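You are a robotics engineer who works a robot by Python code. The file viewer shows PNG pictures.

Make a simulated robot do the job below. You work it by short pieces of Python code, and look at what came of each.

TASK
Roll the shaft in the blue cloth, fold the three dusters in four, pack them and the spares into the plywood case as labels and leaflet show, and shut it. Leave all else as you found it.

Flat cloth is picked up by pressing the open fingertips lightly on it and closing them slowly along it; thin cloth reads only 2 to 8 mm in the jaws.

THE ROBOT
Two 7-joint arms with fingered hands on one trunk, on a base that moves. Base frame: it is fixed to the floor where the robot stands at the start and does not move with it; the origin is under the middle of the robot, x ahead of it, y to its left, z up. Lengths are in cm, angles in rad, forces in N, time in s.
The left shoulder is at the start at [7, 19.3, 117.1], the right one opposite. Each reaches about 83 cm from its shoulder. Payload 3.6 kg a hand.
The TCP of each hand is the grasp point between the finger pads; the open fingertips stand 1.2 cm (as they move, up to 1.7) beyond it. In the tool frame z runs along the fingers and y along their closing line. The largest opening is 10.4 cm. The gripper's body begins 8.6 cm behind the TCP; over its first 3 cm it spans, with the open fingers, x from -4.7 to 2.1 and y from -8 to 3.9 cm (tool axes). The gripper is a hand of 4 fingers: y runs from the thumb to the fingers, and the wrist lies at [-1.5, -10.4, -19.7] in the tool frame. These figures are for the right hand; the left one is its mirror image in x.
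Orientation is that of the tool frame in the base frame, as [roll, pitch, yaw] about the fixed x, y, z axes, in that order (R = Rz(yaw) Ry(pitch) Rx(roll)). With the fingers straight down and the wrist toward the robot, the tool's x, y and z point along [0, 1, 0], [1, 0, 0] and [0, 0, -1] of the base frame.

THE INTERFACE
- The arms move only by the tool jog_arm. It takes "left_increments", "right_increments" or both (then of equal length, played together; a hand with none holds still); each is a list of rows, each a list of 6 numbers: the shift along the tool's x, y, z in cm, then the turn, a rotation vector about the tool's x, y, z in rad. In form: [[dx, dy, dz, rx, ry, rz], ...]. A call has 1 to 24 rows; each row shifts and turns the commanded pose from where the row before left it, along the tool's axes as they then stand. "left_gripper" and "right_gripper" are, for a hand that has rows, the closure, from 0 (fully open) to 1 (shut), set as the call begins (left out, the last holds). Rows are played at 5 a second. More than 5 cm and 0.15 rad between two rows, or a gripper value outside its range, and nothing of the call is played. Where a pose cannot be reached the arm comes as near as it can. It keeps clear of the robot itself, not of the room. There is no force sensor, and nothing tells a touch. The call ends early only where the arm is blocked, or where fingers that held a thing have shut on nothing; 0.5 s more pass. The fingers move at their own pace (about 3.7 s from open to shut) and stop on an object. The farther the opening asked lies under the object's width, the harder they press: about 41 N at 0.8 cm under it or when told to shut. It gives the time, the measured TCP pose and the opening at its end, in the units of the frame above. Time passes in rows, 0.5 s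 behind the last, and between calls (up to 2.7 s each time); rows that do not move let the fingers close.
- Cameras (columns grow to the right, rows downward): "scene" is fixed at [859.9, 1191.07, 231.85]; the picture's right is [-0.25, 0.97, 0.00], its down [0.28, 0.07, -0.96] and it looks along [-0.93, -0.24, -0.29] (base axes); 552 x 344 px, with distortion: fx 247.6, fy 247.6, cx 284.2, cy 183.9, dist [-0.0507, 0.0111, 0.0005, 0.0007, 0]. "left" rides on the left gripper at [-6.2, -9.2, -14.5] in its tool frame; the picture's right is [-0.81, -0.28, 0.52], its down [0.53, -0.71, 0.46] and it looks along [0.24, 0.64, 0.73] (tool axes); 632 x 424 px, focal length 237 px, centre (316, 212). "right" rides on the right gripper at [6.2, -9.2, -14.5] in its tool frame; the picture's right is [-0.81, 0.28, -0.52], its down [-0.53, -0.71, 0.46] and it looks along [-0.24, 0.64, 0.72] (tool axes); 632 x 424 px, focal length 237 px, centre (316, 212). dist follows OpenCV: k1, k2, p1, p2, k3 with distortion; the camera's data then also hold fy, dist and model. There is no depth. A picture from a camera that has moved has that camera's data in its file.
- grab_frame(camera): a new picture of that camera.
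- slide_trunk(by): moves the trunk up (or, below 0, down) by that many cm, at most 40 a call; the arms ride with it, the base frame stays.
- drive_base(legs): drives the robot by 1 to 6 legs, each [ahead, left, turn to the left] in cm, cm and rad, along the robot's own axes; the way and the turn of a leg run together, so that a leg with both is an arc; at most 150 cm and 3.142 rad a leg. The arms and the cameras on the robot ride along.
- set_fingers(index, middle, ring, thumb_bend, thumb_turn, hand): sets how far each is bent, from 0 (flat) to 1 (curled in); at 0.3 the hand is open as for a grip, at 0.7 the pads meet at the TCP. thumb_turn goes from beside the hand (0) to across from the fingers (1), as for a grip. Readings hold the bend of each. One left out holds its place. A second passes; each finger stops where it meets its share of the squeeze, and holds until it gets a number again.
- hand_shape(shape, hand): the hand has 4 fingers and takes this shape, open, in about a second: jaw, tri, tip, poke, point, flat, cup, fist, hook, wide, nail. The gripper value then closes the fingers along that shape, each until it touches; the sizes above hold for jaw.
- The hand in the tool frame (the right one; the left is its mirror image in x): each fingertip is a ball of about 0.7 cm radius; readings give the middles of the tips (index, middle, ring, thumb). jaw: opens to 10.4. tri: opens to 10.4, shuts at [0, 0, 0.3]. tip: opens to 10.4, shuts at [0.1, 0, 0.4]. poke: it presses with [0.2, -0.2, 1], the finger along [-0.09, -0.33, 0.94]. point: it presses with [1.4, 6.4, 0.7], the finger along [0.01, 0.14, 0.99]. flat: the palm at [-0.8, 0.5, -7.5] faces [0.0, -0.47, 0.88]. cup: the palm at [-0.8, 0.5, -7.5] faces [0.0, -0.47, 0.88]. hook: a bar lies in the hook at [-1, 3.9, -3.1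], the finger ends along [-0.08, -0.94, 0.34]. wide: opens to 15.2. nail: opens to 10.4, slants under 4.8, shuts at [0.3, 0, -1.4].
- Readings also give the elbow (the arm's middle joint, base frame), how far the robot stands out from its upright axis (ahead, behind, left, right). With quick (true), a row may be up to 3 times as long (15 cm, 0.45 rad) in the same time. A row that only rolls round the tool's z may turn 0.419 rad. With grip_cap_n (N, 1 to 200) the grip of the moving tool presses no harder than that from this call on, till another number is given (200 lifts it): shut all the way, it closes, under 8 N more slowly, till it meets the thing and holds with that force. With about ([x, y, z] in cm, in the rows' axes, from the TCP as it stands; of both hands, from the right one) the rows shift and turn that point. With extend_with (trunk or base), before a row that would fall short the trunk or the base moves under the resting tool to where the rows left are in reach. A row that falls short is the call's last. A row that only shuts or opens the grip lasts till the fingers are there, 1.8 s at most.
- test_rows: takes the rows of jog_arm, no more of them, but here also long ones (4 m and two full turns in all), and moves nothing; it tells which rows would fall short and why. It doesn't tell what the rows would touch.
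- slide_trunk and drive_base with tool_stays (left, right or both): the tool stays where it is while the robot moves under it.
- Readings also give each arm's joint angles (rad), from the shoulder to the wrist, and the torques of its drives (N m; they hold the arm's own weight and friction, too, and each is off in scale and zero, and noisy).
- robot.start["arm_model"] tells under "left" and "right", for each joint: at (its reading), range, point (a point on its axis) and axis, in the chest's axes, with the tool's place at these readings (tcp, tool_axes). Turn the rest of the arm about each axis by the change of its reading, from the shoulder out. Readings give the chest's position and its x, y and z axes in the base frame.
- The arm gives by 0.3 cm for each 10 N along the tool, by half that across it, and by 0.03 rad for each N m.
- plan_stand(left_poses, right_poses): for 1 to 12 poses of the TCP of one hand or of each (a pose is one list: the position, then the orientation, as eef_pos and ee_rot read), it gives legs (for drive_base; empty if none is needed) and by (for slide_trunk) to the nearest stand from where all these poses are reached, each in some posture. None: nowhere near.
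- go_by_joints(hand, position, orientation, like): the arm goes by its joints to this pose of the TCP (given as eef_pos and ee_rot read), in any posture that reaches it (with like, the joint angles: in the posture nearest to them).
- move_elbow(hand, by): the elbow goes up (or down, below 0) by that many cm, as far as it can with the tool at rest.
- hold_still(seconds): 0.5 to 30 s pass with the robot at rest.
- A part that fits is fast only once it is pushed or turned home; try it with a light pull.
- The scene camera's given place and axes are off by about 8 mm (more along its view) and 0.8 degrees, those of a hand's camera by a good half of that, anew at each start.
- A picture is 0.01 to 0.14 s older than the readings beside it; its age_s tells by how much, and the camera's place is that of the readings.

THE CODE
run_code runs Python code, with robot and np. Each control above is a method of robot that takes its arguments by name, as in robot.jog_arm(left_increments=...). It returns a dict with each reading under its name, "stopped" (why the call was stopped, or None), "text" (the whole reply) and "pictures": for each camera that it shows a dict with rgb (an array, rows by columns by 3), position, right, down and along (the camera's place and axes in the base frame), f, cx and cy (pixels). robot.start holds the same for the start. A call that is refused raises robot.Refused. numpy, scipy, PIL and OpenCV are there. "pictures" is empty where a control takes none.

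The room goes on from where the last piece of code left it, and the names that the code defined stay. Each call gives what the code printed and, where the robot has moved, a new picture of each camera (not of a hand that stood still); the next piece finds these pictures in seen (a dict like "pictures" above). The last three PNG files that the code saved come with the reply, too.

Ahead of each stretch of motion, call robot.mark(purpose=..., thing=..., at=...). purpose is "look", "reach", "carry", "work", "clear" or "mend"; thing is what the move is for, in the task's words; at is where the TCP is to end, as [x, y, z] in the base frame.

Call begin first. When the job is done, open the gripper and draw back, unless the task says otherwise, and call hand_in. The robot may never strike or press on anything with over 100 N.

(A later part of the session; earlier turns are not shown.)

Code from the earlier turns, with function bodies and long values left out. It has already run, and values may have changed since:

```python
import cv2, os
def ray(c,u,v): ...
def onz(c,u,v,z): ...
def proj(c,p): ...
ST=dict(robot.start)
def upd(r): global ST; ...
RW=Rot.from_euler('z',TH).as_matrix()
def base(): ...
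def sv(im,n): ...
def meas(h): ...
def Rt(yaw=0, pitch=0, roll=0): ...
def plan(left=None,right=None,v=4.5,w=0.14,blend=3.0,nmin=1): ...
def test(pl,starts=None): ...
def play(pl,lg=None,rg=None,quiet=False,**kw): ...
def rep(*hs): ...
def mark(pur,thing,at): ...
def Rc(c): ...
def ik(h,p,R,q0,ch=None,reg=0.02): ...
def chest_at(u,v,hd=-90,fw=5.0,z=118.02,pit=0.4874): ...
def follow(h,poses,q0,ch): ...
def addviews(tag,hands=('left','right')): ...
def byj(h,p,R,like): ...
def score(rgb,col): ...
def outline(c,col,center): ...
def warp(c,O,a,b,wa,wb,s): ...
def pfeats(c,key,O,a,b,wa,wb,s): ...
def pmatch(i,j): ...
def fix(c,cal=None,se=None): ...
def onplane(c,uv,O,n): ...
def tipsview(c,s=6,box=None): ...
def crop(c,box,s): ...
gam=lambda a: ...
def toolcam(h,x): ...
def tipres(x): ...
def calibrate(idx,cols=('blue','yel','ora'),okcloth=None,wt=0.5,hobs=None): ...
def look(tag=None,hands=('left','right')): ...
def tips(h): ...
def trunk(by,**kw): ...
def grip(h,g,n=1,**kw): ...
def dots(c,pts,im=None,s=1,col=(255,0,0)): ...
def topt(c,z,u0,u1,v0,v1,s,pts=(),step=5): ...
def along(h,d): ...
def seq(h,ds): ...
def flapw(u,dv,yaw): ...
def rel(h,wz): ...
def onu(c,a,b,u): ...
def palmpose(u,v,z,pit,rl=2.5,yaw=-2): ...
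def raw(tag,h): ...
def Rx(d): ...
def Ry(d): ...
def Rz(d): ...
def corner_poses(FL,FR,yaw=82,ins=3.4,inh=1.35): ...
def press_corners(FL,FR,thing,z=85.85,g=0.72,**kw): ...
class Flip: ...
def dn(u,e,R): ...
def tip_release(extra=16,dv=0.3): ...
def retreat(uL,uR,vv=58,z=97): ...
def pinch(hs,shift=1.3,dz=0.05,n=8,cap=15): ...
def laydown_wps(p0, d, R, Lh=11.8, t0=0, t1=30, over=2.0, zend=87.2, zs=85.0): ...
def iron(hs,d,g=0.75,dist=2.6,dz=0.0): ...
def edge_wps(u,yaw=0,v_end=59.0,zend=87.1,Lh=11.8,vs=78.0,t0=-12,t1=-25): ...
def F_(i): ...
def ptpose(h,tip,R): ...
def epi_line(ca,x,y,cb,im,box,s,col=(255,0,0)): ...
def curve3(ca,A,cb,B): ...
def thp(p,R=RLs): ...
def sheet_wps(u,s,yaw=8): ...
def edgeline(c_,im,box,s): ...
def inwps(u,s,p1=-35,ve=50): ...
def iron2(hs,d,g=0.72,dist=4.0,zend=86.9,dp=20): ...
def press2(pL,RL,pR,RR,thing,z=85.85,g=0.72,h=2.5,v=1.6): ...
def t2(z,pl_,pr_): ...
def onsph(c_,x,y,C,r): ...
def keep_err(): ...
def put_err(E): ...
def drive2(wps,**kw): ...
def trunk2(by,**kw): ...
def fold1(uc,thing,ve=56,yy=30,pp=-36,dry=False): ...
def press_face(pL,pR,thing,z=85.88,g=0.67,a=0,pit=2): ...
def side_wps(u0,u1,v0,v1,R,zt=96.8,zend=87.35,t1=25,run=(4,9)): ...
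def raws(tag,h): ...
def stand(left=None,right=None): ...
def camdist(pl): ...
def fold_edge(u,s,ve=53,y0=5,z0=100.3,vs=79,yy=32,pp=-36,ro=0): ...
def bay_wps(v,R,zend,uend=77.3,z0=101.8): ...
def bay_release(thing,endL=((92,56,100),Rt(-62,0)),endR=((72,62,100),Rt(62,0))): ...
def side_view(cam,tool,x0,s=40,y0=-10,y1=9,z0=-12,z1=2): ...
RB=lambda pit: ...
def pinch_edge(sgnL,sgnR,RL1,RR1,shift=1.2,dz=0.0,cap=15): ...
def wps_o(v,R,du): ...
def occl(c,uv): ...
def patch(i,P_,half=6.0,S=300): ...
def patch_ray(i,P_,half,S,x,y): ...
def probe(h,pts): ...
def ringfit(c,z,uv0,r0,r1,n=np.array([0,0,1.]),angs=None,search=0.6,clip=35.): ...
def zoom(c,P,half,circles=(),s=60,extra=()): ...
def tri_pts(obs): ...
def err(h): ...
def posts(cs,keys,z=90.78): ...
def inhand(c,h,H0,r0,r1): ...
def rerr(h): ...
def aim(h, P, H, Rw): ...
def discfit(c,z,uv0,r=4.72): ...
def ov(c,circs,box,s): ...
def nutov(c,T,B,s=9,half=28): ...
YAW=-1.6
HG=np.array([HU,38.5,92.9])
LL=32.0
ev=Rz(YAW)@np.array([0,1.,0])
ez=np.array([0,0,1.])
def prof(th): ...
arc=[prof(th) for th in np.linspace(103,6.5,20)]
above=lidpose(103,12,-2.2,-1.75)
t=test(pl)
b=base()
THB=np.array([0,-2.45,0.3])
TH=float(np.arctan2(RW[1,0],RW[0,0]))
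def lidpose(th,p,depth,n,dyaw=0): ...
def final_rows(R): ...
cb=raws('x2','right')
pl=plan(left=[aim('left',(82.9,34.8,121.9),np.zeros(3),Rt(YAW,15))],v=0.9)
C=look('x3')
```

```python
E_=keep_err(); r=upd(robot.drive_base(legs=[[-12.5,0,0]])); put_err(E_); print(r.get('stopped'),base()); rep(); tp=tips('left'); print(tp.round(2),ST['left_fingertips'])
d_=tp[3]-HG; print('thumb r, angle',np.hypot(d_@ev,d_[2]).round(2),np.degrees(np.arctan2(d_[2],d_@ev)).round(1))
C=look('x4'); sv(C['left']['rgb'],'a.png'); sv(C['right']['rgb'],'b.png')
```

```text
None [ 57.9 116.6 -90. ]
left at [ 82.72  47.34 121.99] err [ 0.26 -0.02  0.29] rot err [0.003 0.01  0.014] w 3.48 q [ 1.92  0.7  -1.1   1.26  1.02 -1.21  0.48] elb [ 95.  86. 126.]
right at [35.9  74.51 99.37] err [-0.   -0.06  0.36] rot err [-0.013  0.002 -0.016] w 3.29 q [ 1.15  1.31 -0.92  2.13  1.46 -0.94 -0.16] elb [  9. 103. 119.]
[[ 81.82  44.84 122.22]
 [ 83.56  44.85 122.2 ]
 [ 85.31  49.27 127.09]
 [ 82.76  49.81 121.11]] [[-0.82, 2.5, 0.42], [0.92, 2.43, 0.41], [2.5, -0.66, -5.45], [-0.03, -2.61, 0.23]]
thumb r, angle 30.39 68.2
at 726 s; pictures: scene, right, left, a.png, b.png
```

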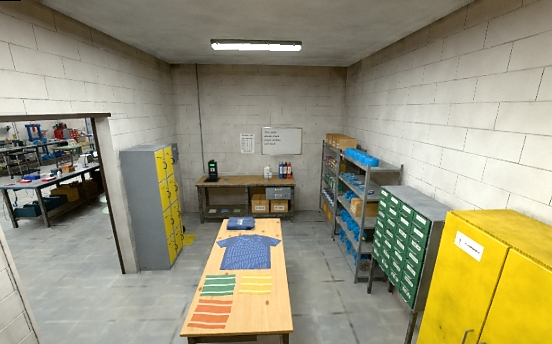

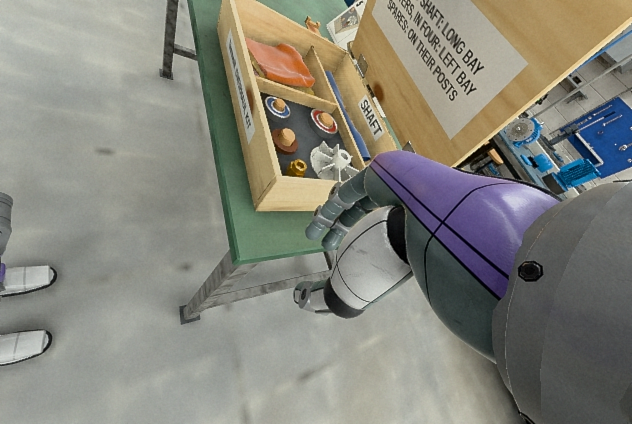

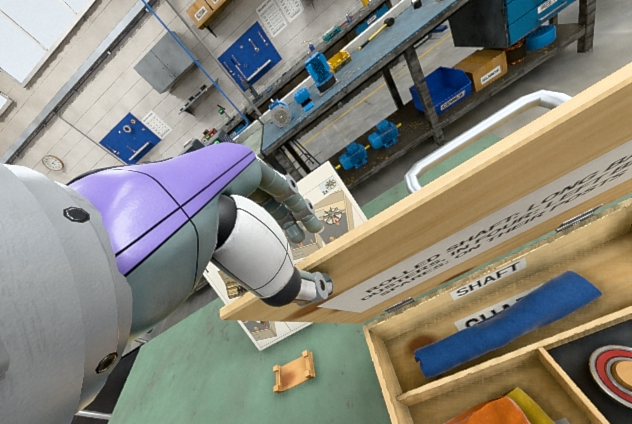

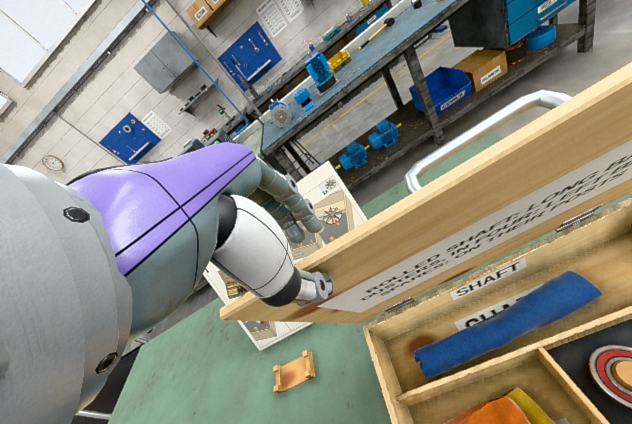

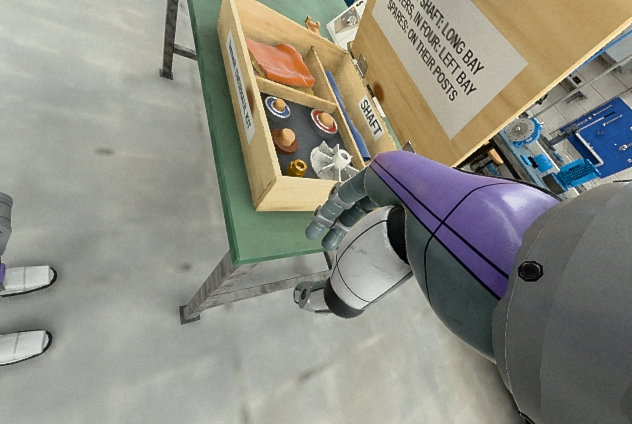

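```python
wp=[aim('left',prof(th)[0],np.zeros(3),prof(th)[1]) for th in np.linspace(66,9,16)]
pl=plan(left=wp,v=2.0,blend=0.5); t=test(pl); print(t[:200],len(pl['left']))
if t.startswith('every'):
    play(pl); tp=tips('left'); print(tp.round(2),ST['left_fingertips'])
    C=look('x5'); sv(C['left']['rgb'],'a.png'); sv(crop(C['right'],(190,0,400,230),4),'b.png')
```

```text
every row is in reach
left fingertips at the last pose, as now bent (base frame): [[56.6, 88.9, 100.1], [58.2, 89.5, 100.0], [57.8, 96.1, 101.6], [56.3, 92.4, 96.3]] 18
left at [83.27 67.59 98.45] err [-0.27  0.1   0.31] rot err [-0.001  0.013  0.01 ] w 3.51 q [ 0.83  1.28 -1.2   2.21 -0.82 -0.98  1.96] elb [106. 106. 115.]
[[ 82.4   65.66 100.07]
 [ 84.14  65.66 100.01]
 [ 85.92  72.06 101.51]
 [ 83.28  69.13  96.33]] [[-0.82, 2.5, 0.42], [0.92, 2.43, 0.41], [2.5, -0.66, -5.45], [-0.03, -2.61, 0.23]]
at 730 s; pictures: scene, left, a.png, b.png
```

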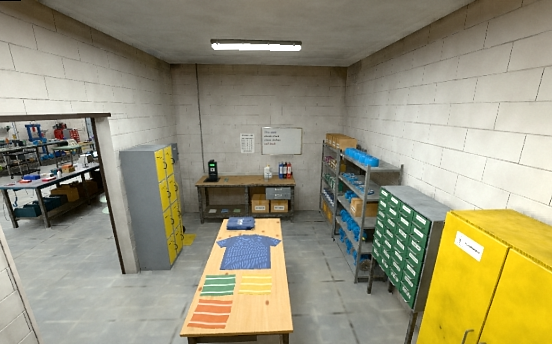

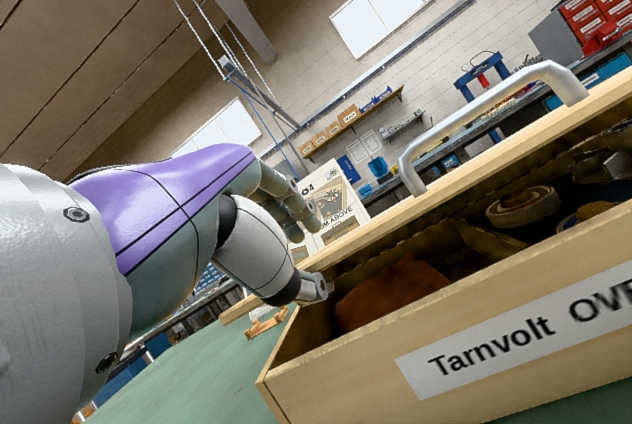

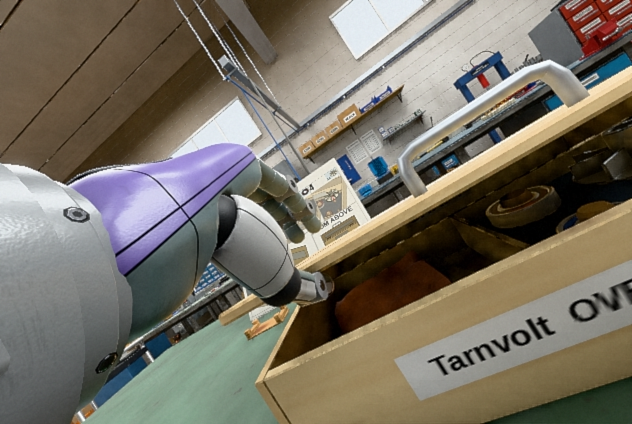

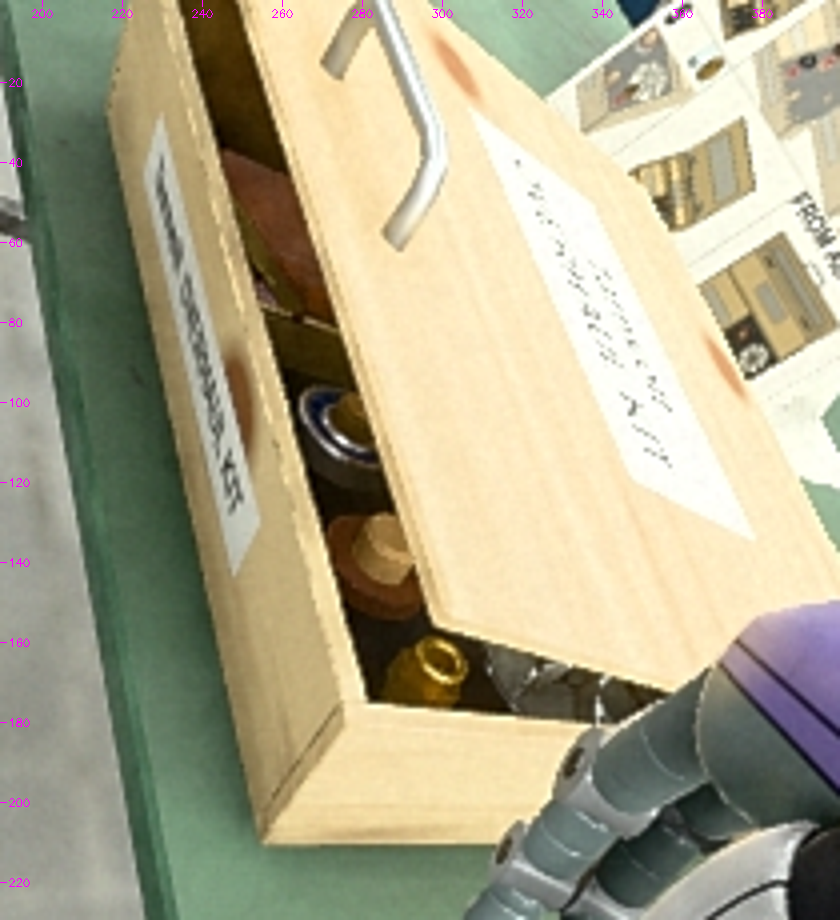

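```python
cL,cR=C['left'],C['right']
print(onz(cR,275,175,92.7), HG+LL*ev)
o_,d_=ray(cL,256,382); print(o_+d_*(91.3-o_[0])/d_[0])
Rf=Rt(YAW,50); THB=np.array([0,-2.6,0.25])
fr_=final_rows(Rf); p0=meas('left')[0]
wp=[(p0*0.7+fr_[0][0]*0.3,Rf),(p0*0.3+fr_[0][0]*0.7,Rf)]+fr_
pl={'left':[aim('left',p_,np.zeros(3),R_) for p_,R_ in wp]}; print([(p_+R_@THB).round(2).tolist() for p_,R_ in wp]); t=test(pl); print(t[:100])
if t.startswith('every'):
    play(pl); print(tips('left').round(2),ST['left_fingertips'])
    C=look('x6'); sv(C['left']['rgb'],'a.png'); sv(crop(C['right'],(190,0,400,230),4),'b.png')
```

```text
[48.49682332 71.49157304 92.7       ] [83.89349244 70.48752368 92.9       ]
[91.3        70.10722911 92.76313276]
[[83.48, 69.08, 95.5], [83.69, 69.08, 94.44], [83.85, 69.09, 93.65], [83.87, 69.79, 93.62], [83.89, 70.49, 93.6], [83.9, 70.87, 93.52], [83.91, 71.18, 93.28], [83.92, 71.34, 92.98], [83.92, 71.39, 92.7], [83.94, 71.99, 92.6], [83.98, 73.49, 92.9]]
every row is in reach
left fingertips at the last pose, as now bent (base frame): [[55.7, 93.3, 96.7
left at [83.81 72.04 95.08] err [-0.4   0.14  0.34] rot err [0.001 0.009 0.013] w 3.49 q [ 0.72  1.3  -1.3   2.21 -1.03 -1.09  2.08] elb [107. 107. 115.]
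[[82.93 70.13 96.72]
 [84.67 70.14 96.68]
 [86.41 76.57 98.1 ]
 [83.82 73.55 92.78]] [[-0.82, 2.5, 0.42], [0.92, 2.43, 0.41], [2.5, -0.66, -5.45], [-0.04, -2.73, 0.33]]
at 733 s; pictures: scene, left, a.png, b.png
```

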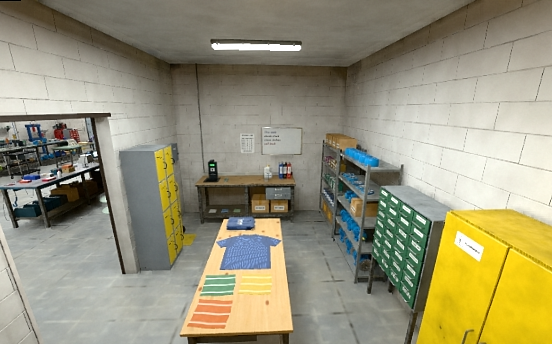

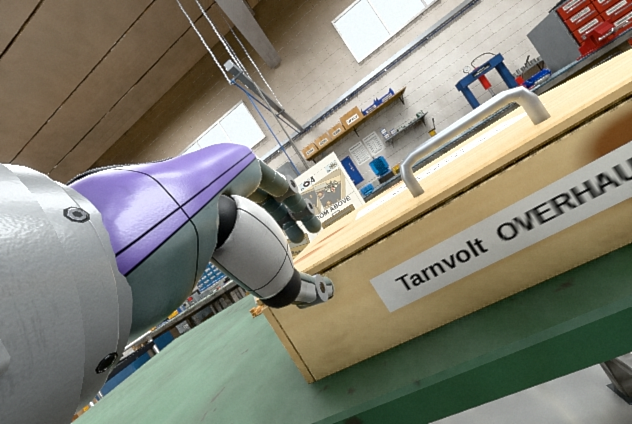

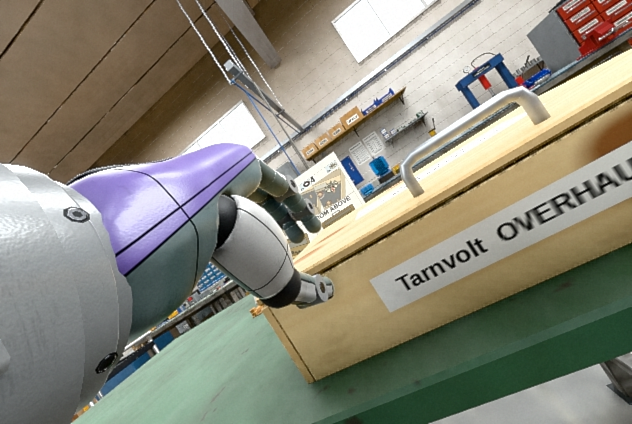

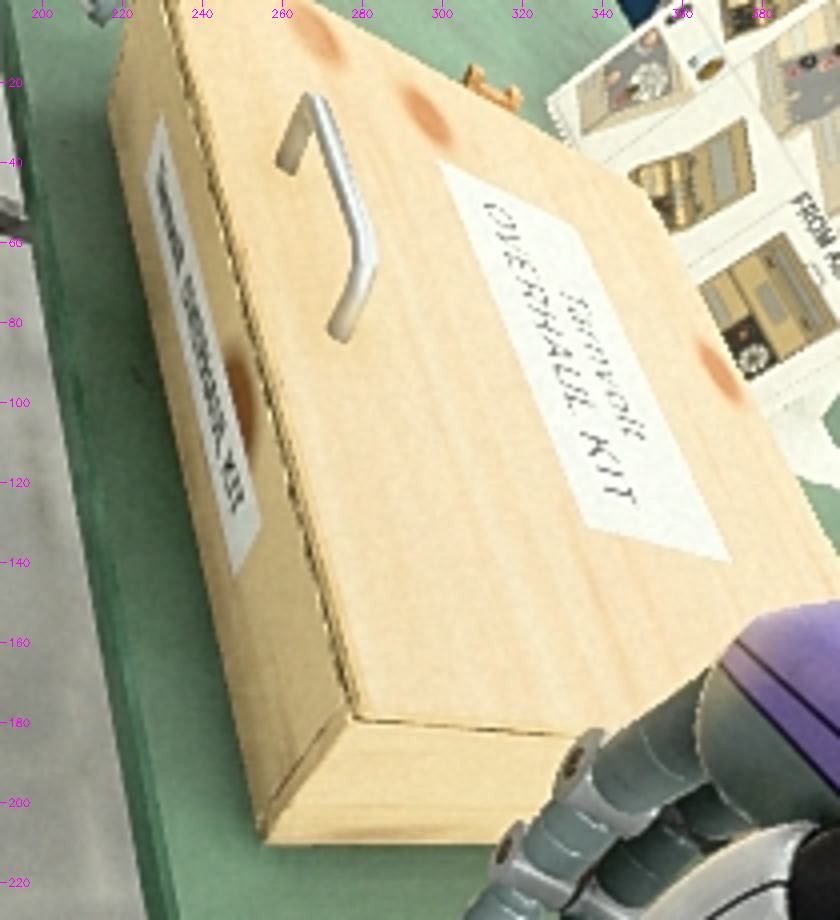

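```python
cL=C['left']
# rectify the case's front face
def face(c,u0,u1,z0,z1,s):
    us=u1-np.arange(int((u1-u0)*s))/s; zs=z1-np.arange(int((z1-z0)*s))/s
    Zz,Uu=np.meshgrid(zs,us,indexing='ij'); Vv=70.4-0.028*(Uu-84)
    uv=proj(c,np.stack([Uu,Vv,Zz],-1).reshape(-1,3)).reshape(Uu.shape+(2,)).astype(np.float32)
    im=cv2.remap(np.asarray(c['rgb']).astype(np.uint8),uv[...,0],uv[...,1],cv2.INTER_CUBIC)
    for z in np.arange(z0,z1,0.5): cv2.line(im,(0,int((z1-z)*s)),(10,int((z1-z)*s)),(255,0,255),1); cv2.putText(im,f'{z:.1f}',(12,int((z1-z)*s)+4),0,.4,(255,0,255),1)
    return im
sv(np.vstack([face(cL,66,82,90.5,95,70),face(raws('x5','left'),66,82,90.5,95,70)]),'a.png'); sv(crop(C['right'],(250,140,345,215),11),'b.png')
```

```text
at 733 s; pictures: a.png, b.png
```

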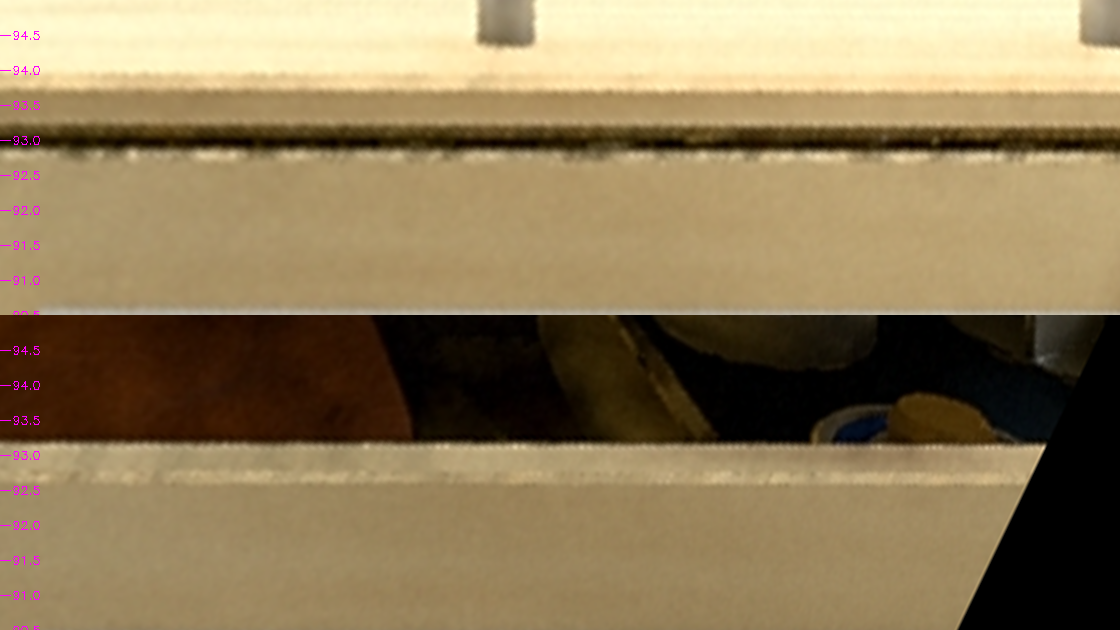

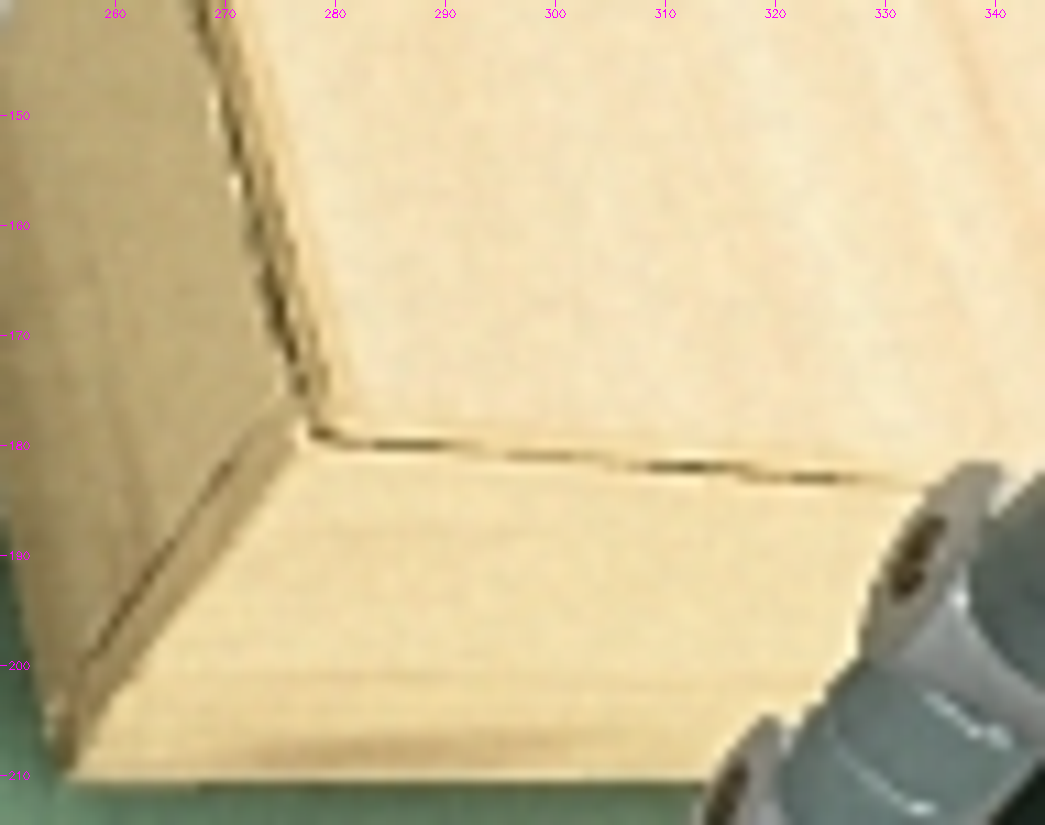

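```python
mark('clear','plywood case',(88,82,106))
pl=plan(left=[((85,77,98.5),Rt(-5,40)),((88,81,106),Rt(-15,12))],right=[((33,80,104),Rt(40,8))],v=2.4); t=test(pl); print(t[:200])
if t.startswith('every'):
    play(pl,lg=0,rg=0); upd(robot.hold_still(seconds=0.5)); rep()
    C=look('x7'); sv(C['left']['rgb'],'a.png'); sv(C['right']['rgb'],'b.png')
    sv(topt(C['left'],86,90,130,20,60,20),'c.png')
```

```text
left hand would fall short: row 4, 5, 6, 7, 8 (row 4: joint 4 at its end (1 is at the shoulder); short by 0.4 cm and 0.017 rad; the last pose is in reach with the trunk moved by 5.0 cm; with extend_wi
at 733 s; pictures: scene
```

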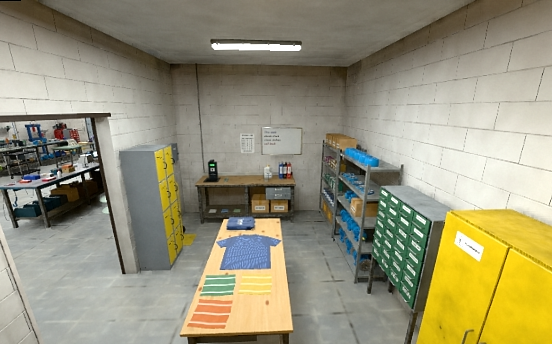

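```python
mark('clear','plywood case',(100,76,104))
pl=plan(left=[((88,75,98),Rt(-2,35)),((100,76,104),Rt(-10,8))],right=[((31,77,104),Rt(40,5))],v=2.6); t=test(pl); print(t[:200])
if t.startswith('every'):
    play(pl,lg=0,rg=0); rep()
    C=look('x7'); sv(C['left']['rgb'],'a.png'); sv(C['right']['rgb'],'b.png')
```

```text
every row is in reach
left fingertips at the last pose, as now bent (base frame): [[69.1, 101.9, 104.1], [70.7, 102.3, 104.1], [71.7, 106.4, 109.5], [69.0, 107.2, 103.5]]
right fingertips at the last 
left at [ 99.62  76.28 104.2 ] err [-0.38  0.28  0.2 ] rot err [-0.     0.01   0.014] w 9.82 q [ 0.38  2.19 -0.67  2.1   0.21  0.03  1.73] elb [104. 110. 142.]
right at [ 31.03  77.1  104.38] err [0.03 0.1  0.38] rot err [-0.014  0.    -0.017] w 9.71 q [ 1.12  1.64 -0.87  2.26  1.57 -0.72 -0.05] elb [  7. 110. 126.]
left at [ 99.62  76.28 104.2 ] err [-0.38  0.28  0.2 ] rot err [-0.     0.01   0.014] w 9.82 q [ 0.38  2.19 -0.67  2.1   0.21  0.03  1.73] elb [104. 110. 142.]
right at [ 31.03  77.1  104.38] err [0.03 0.1  0.38] rot err [-0.014  0.    -0.017] w 9.71 q [ 1.12  1.64 -0.87  2.26  1.57 -0.72 -0.05] elb [  7. 110. 126.]
at 736 s; pictures: scene, right, left, a.png, b.png
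```

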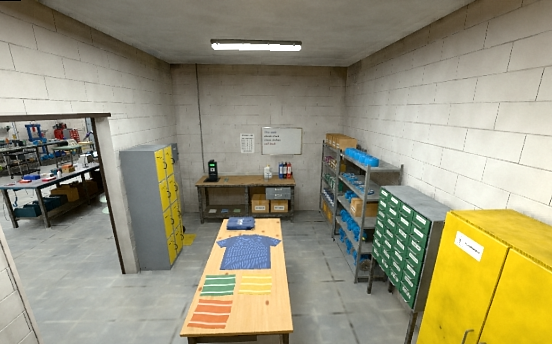

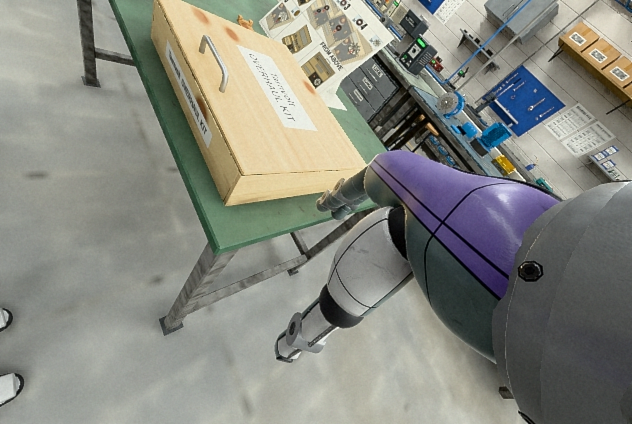

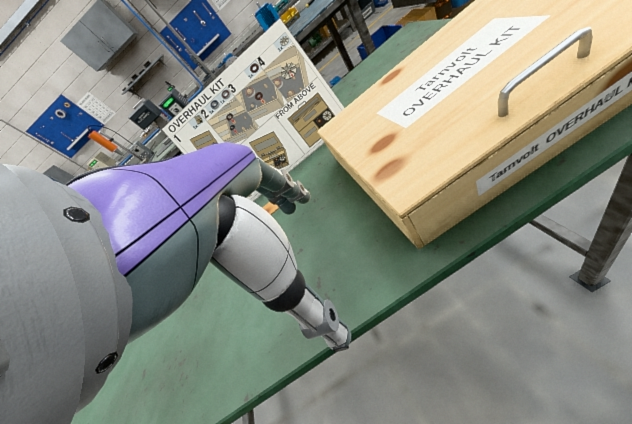

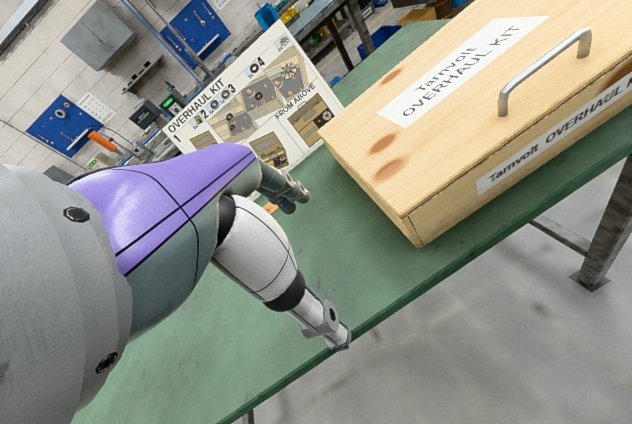

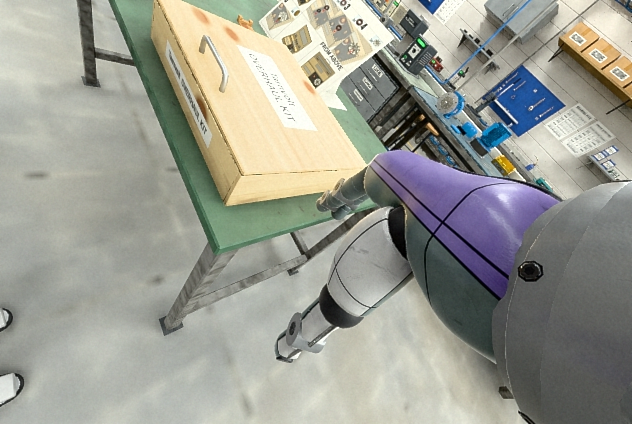

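Request:
hand_in()

```text
Handed in.
```

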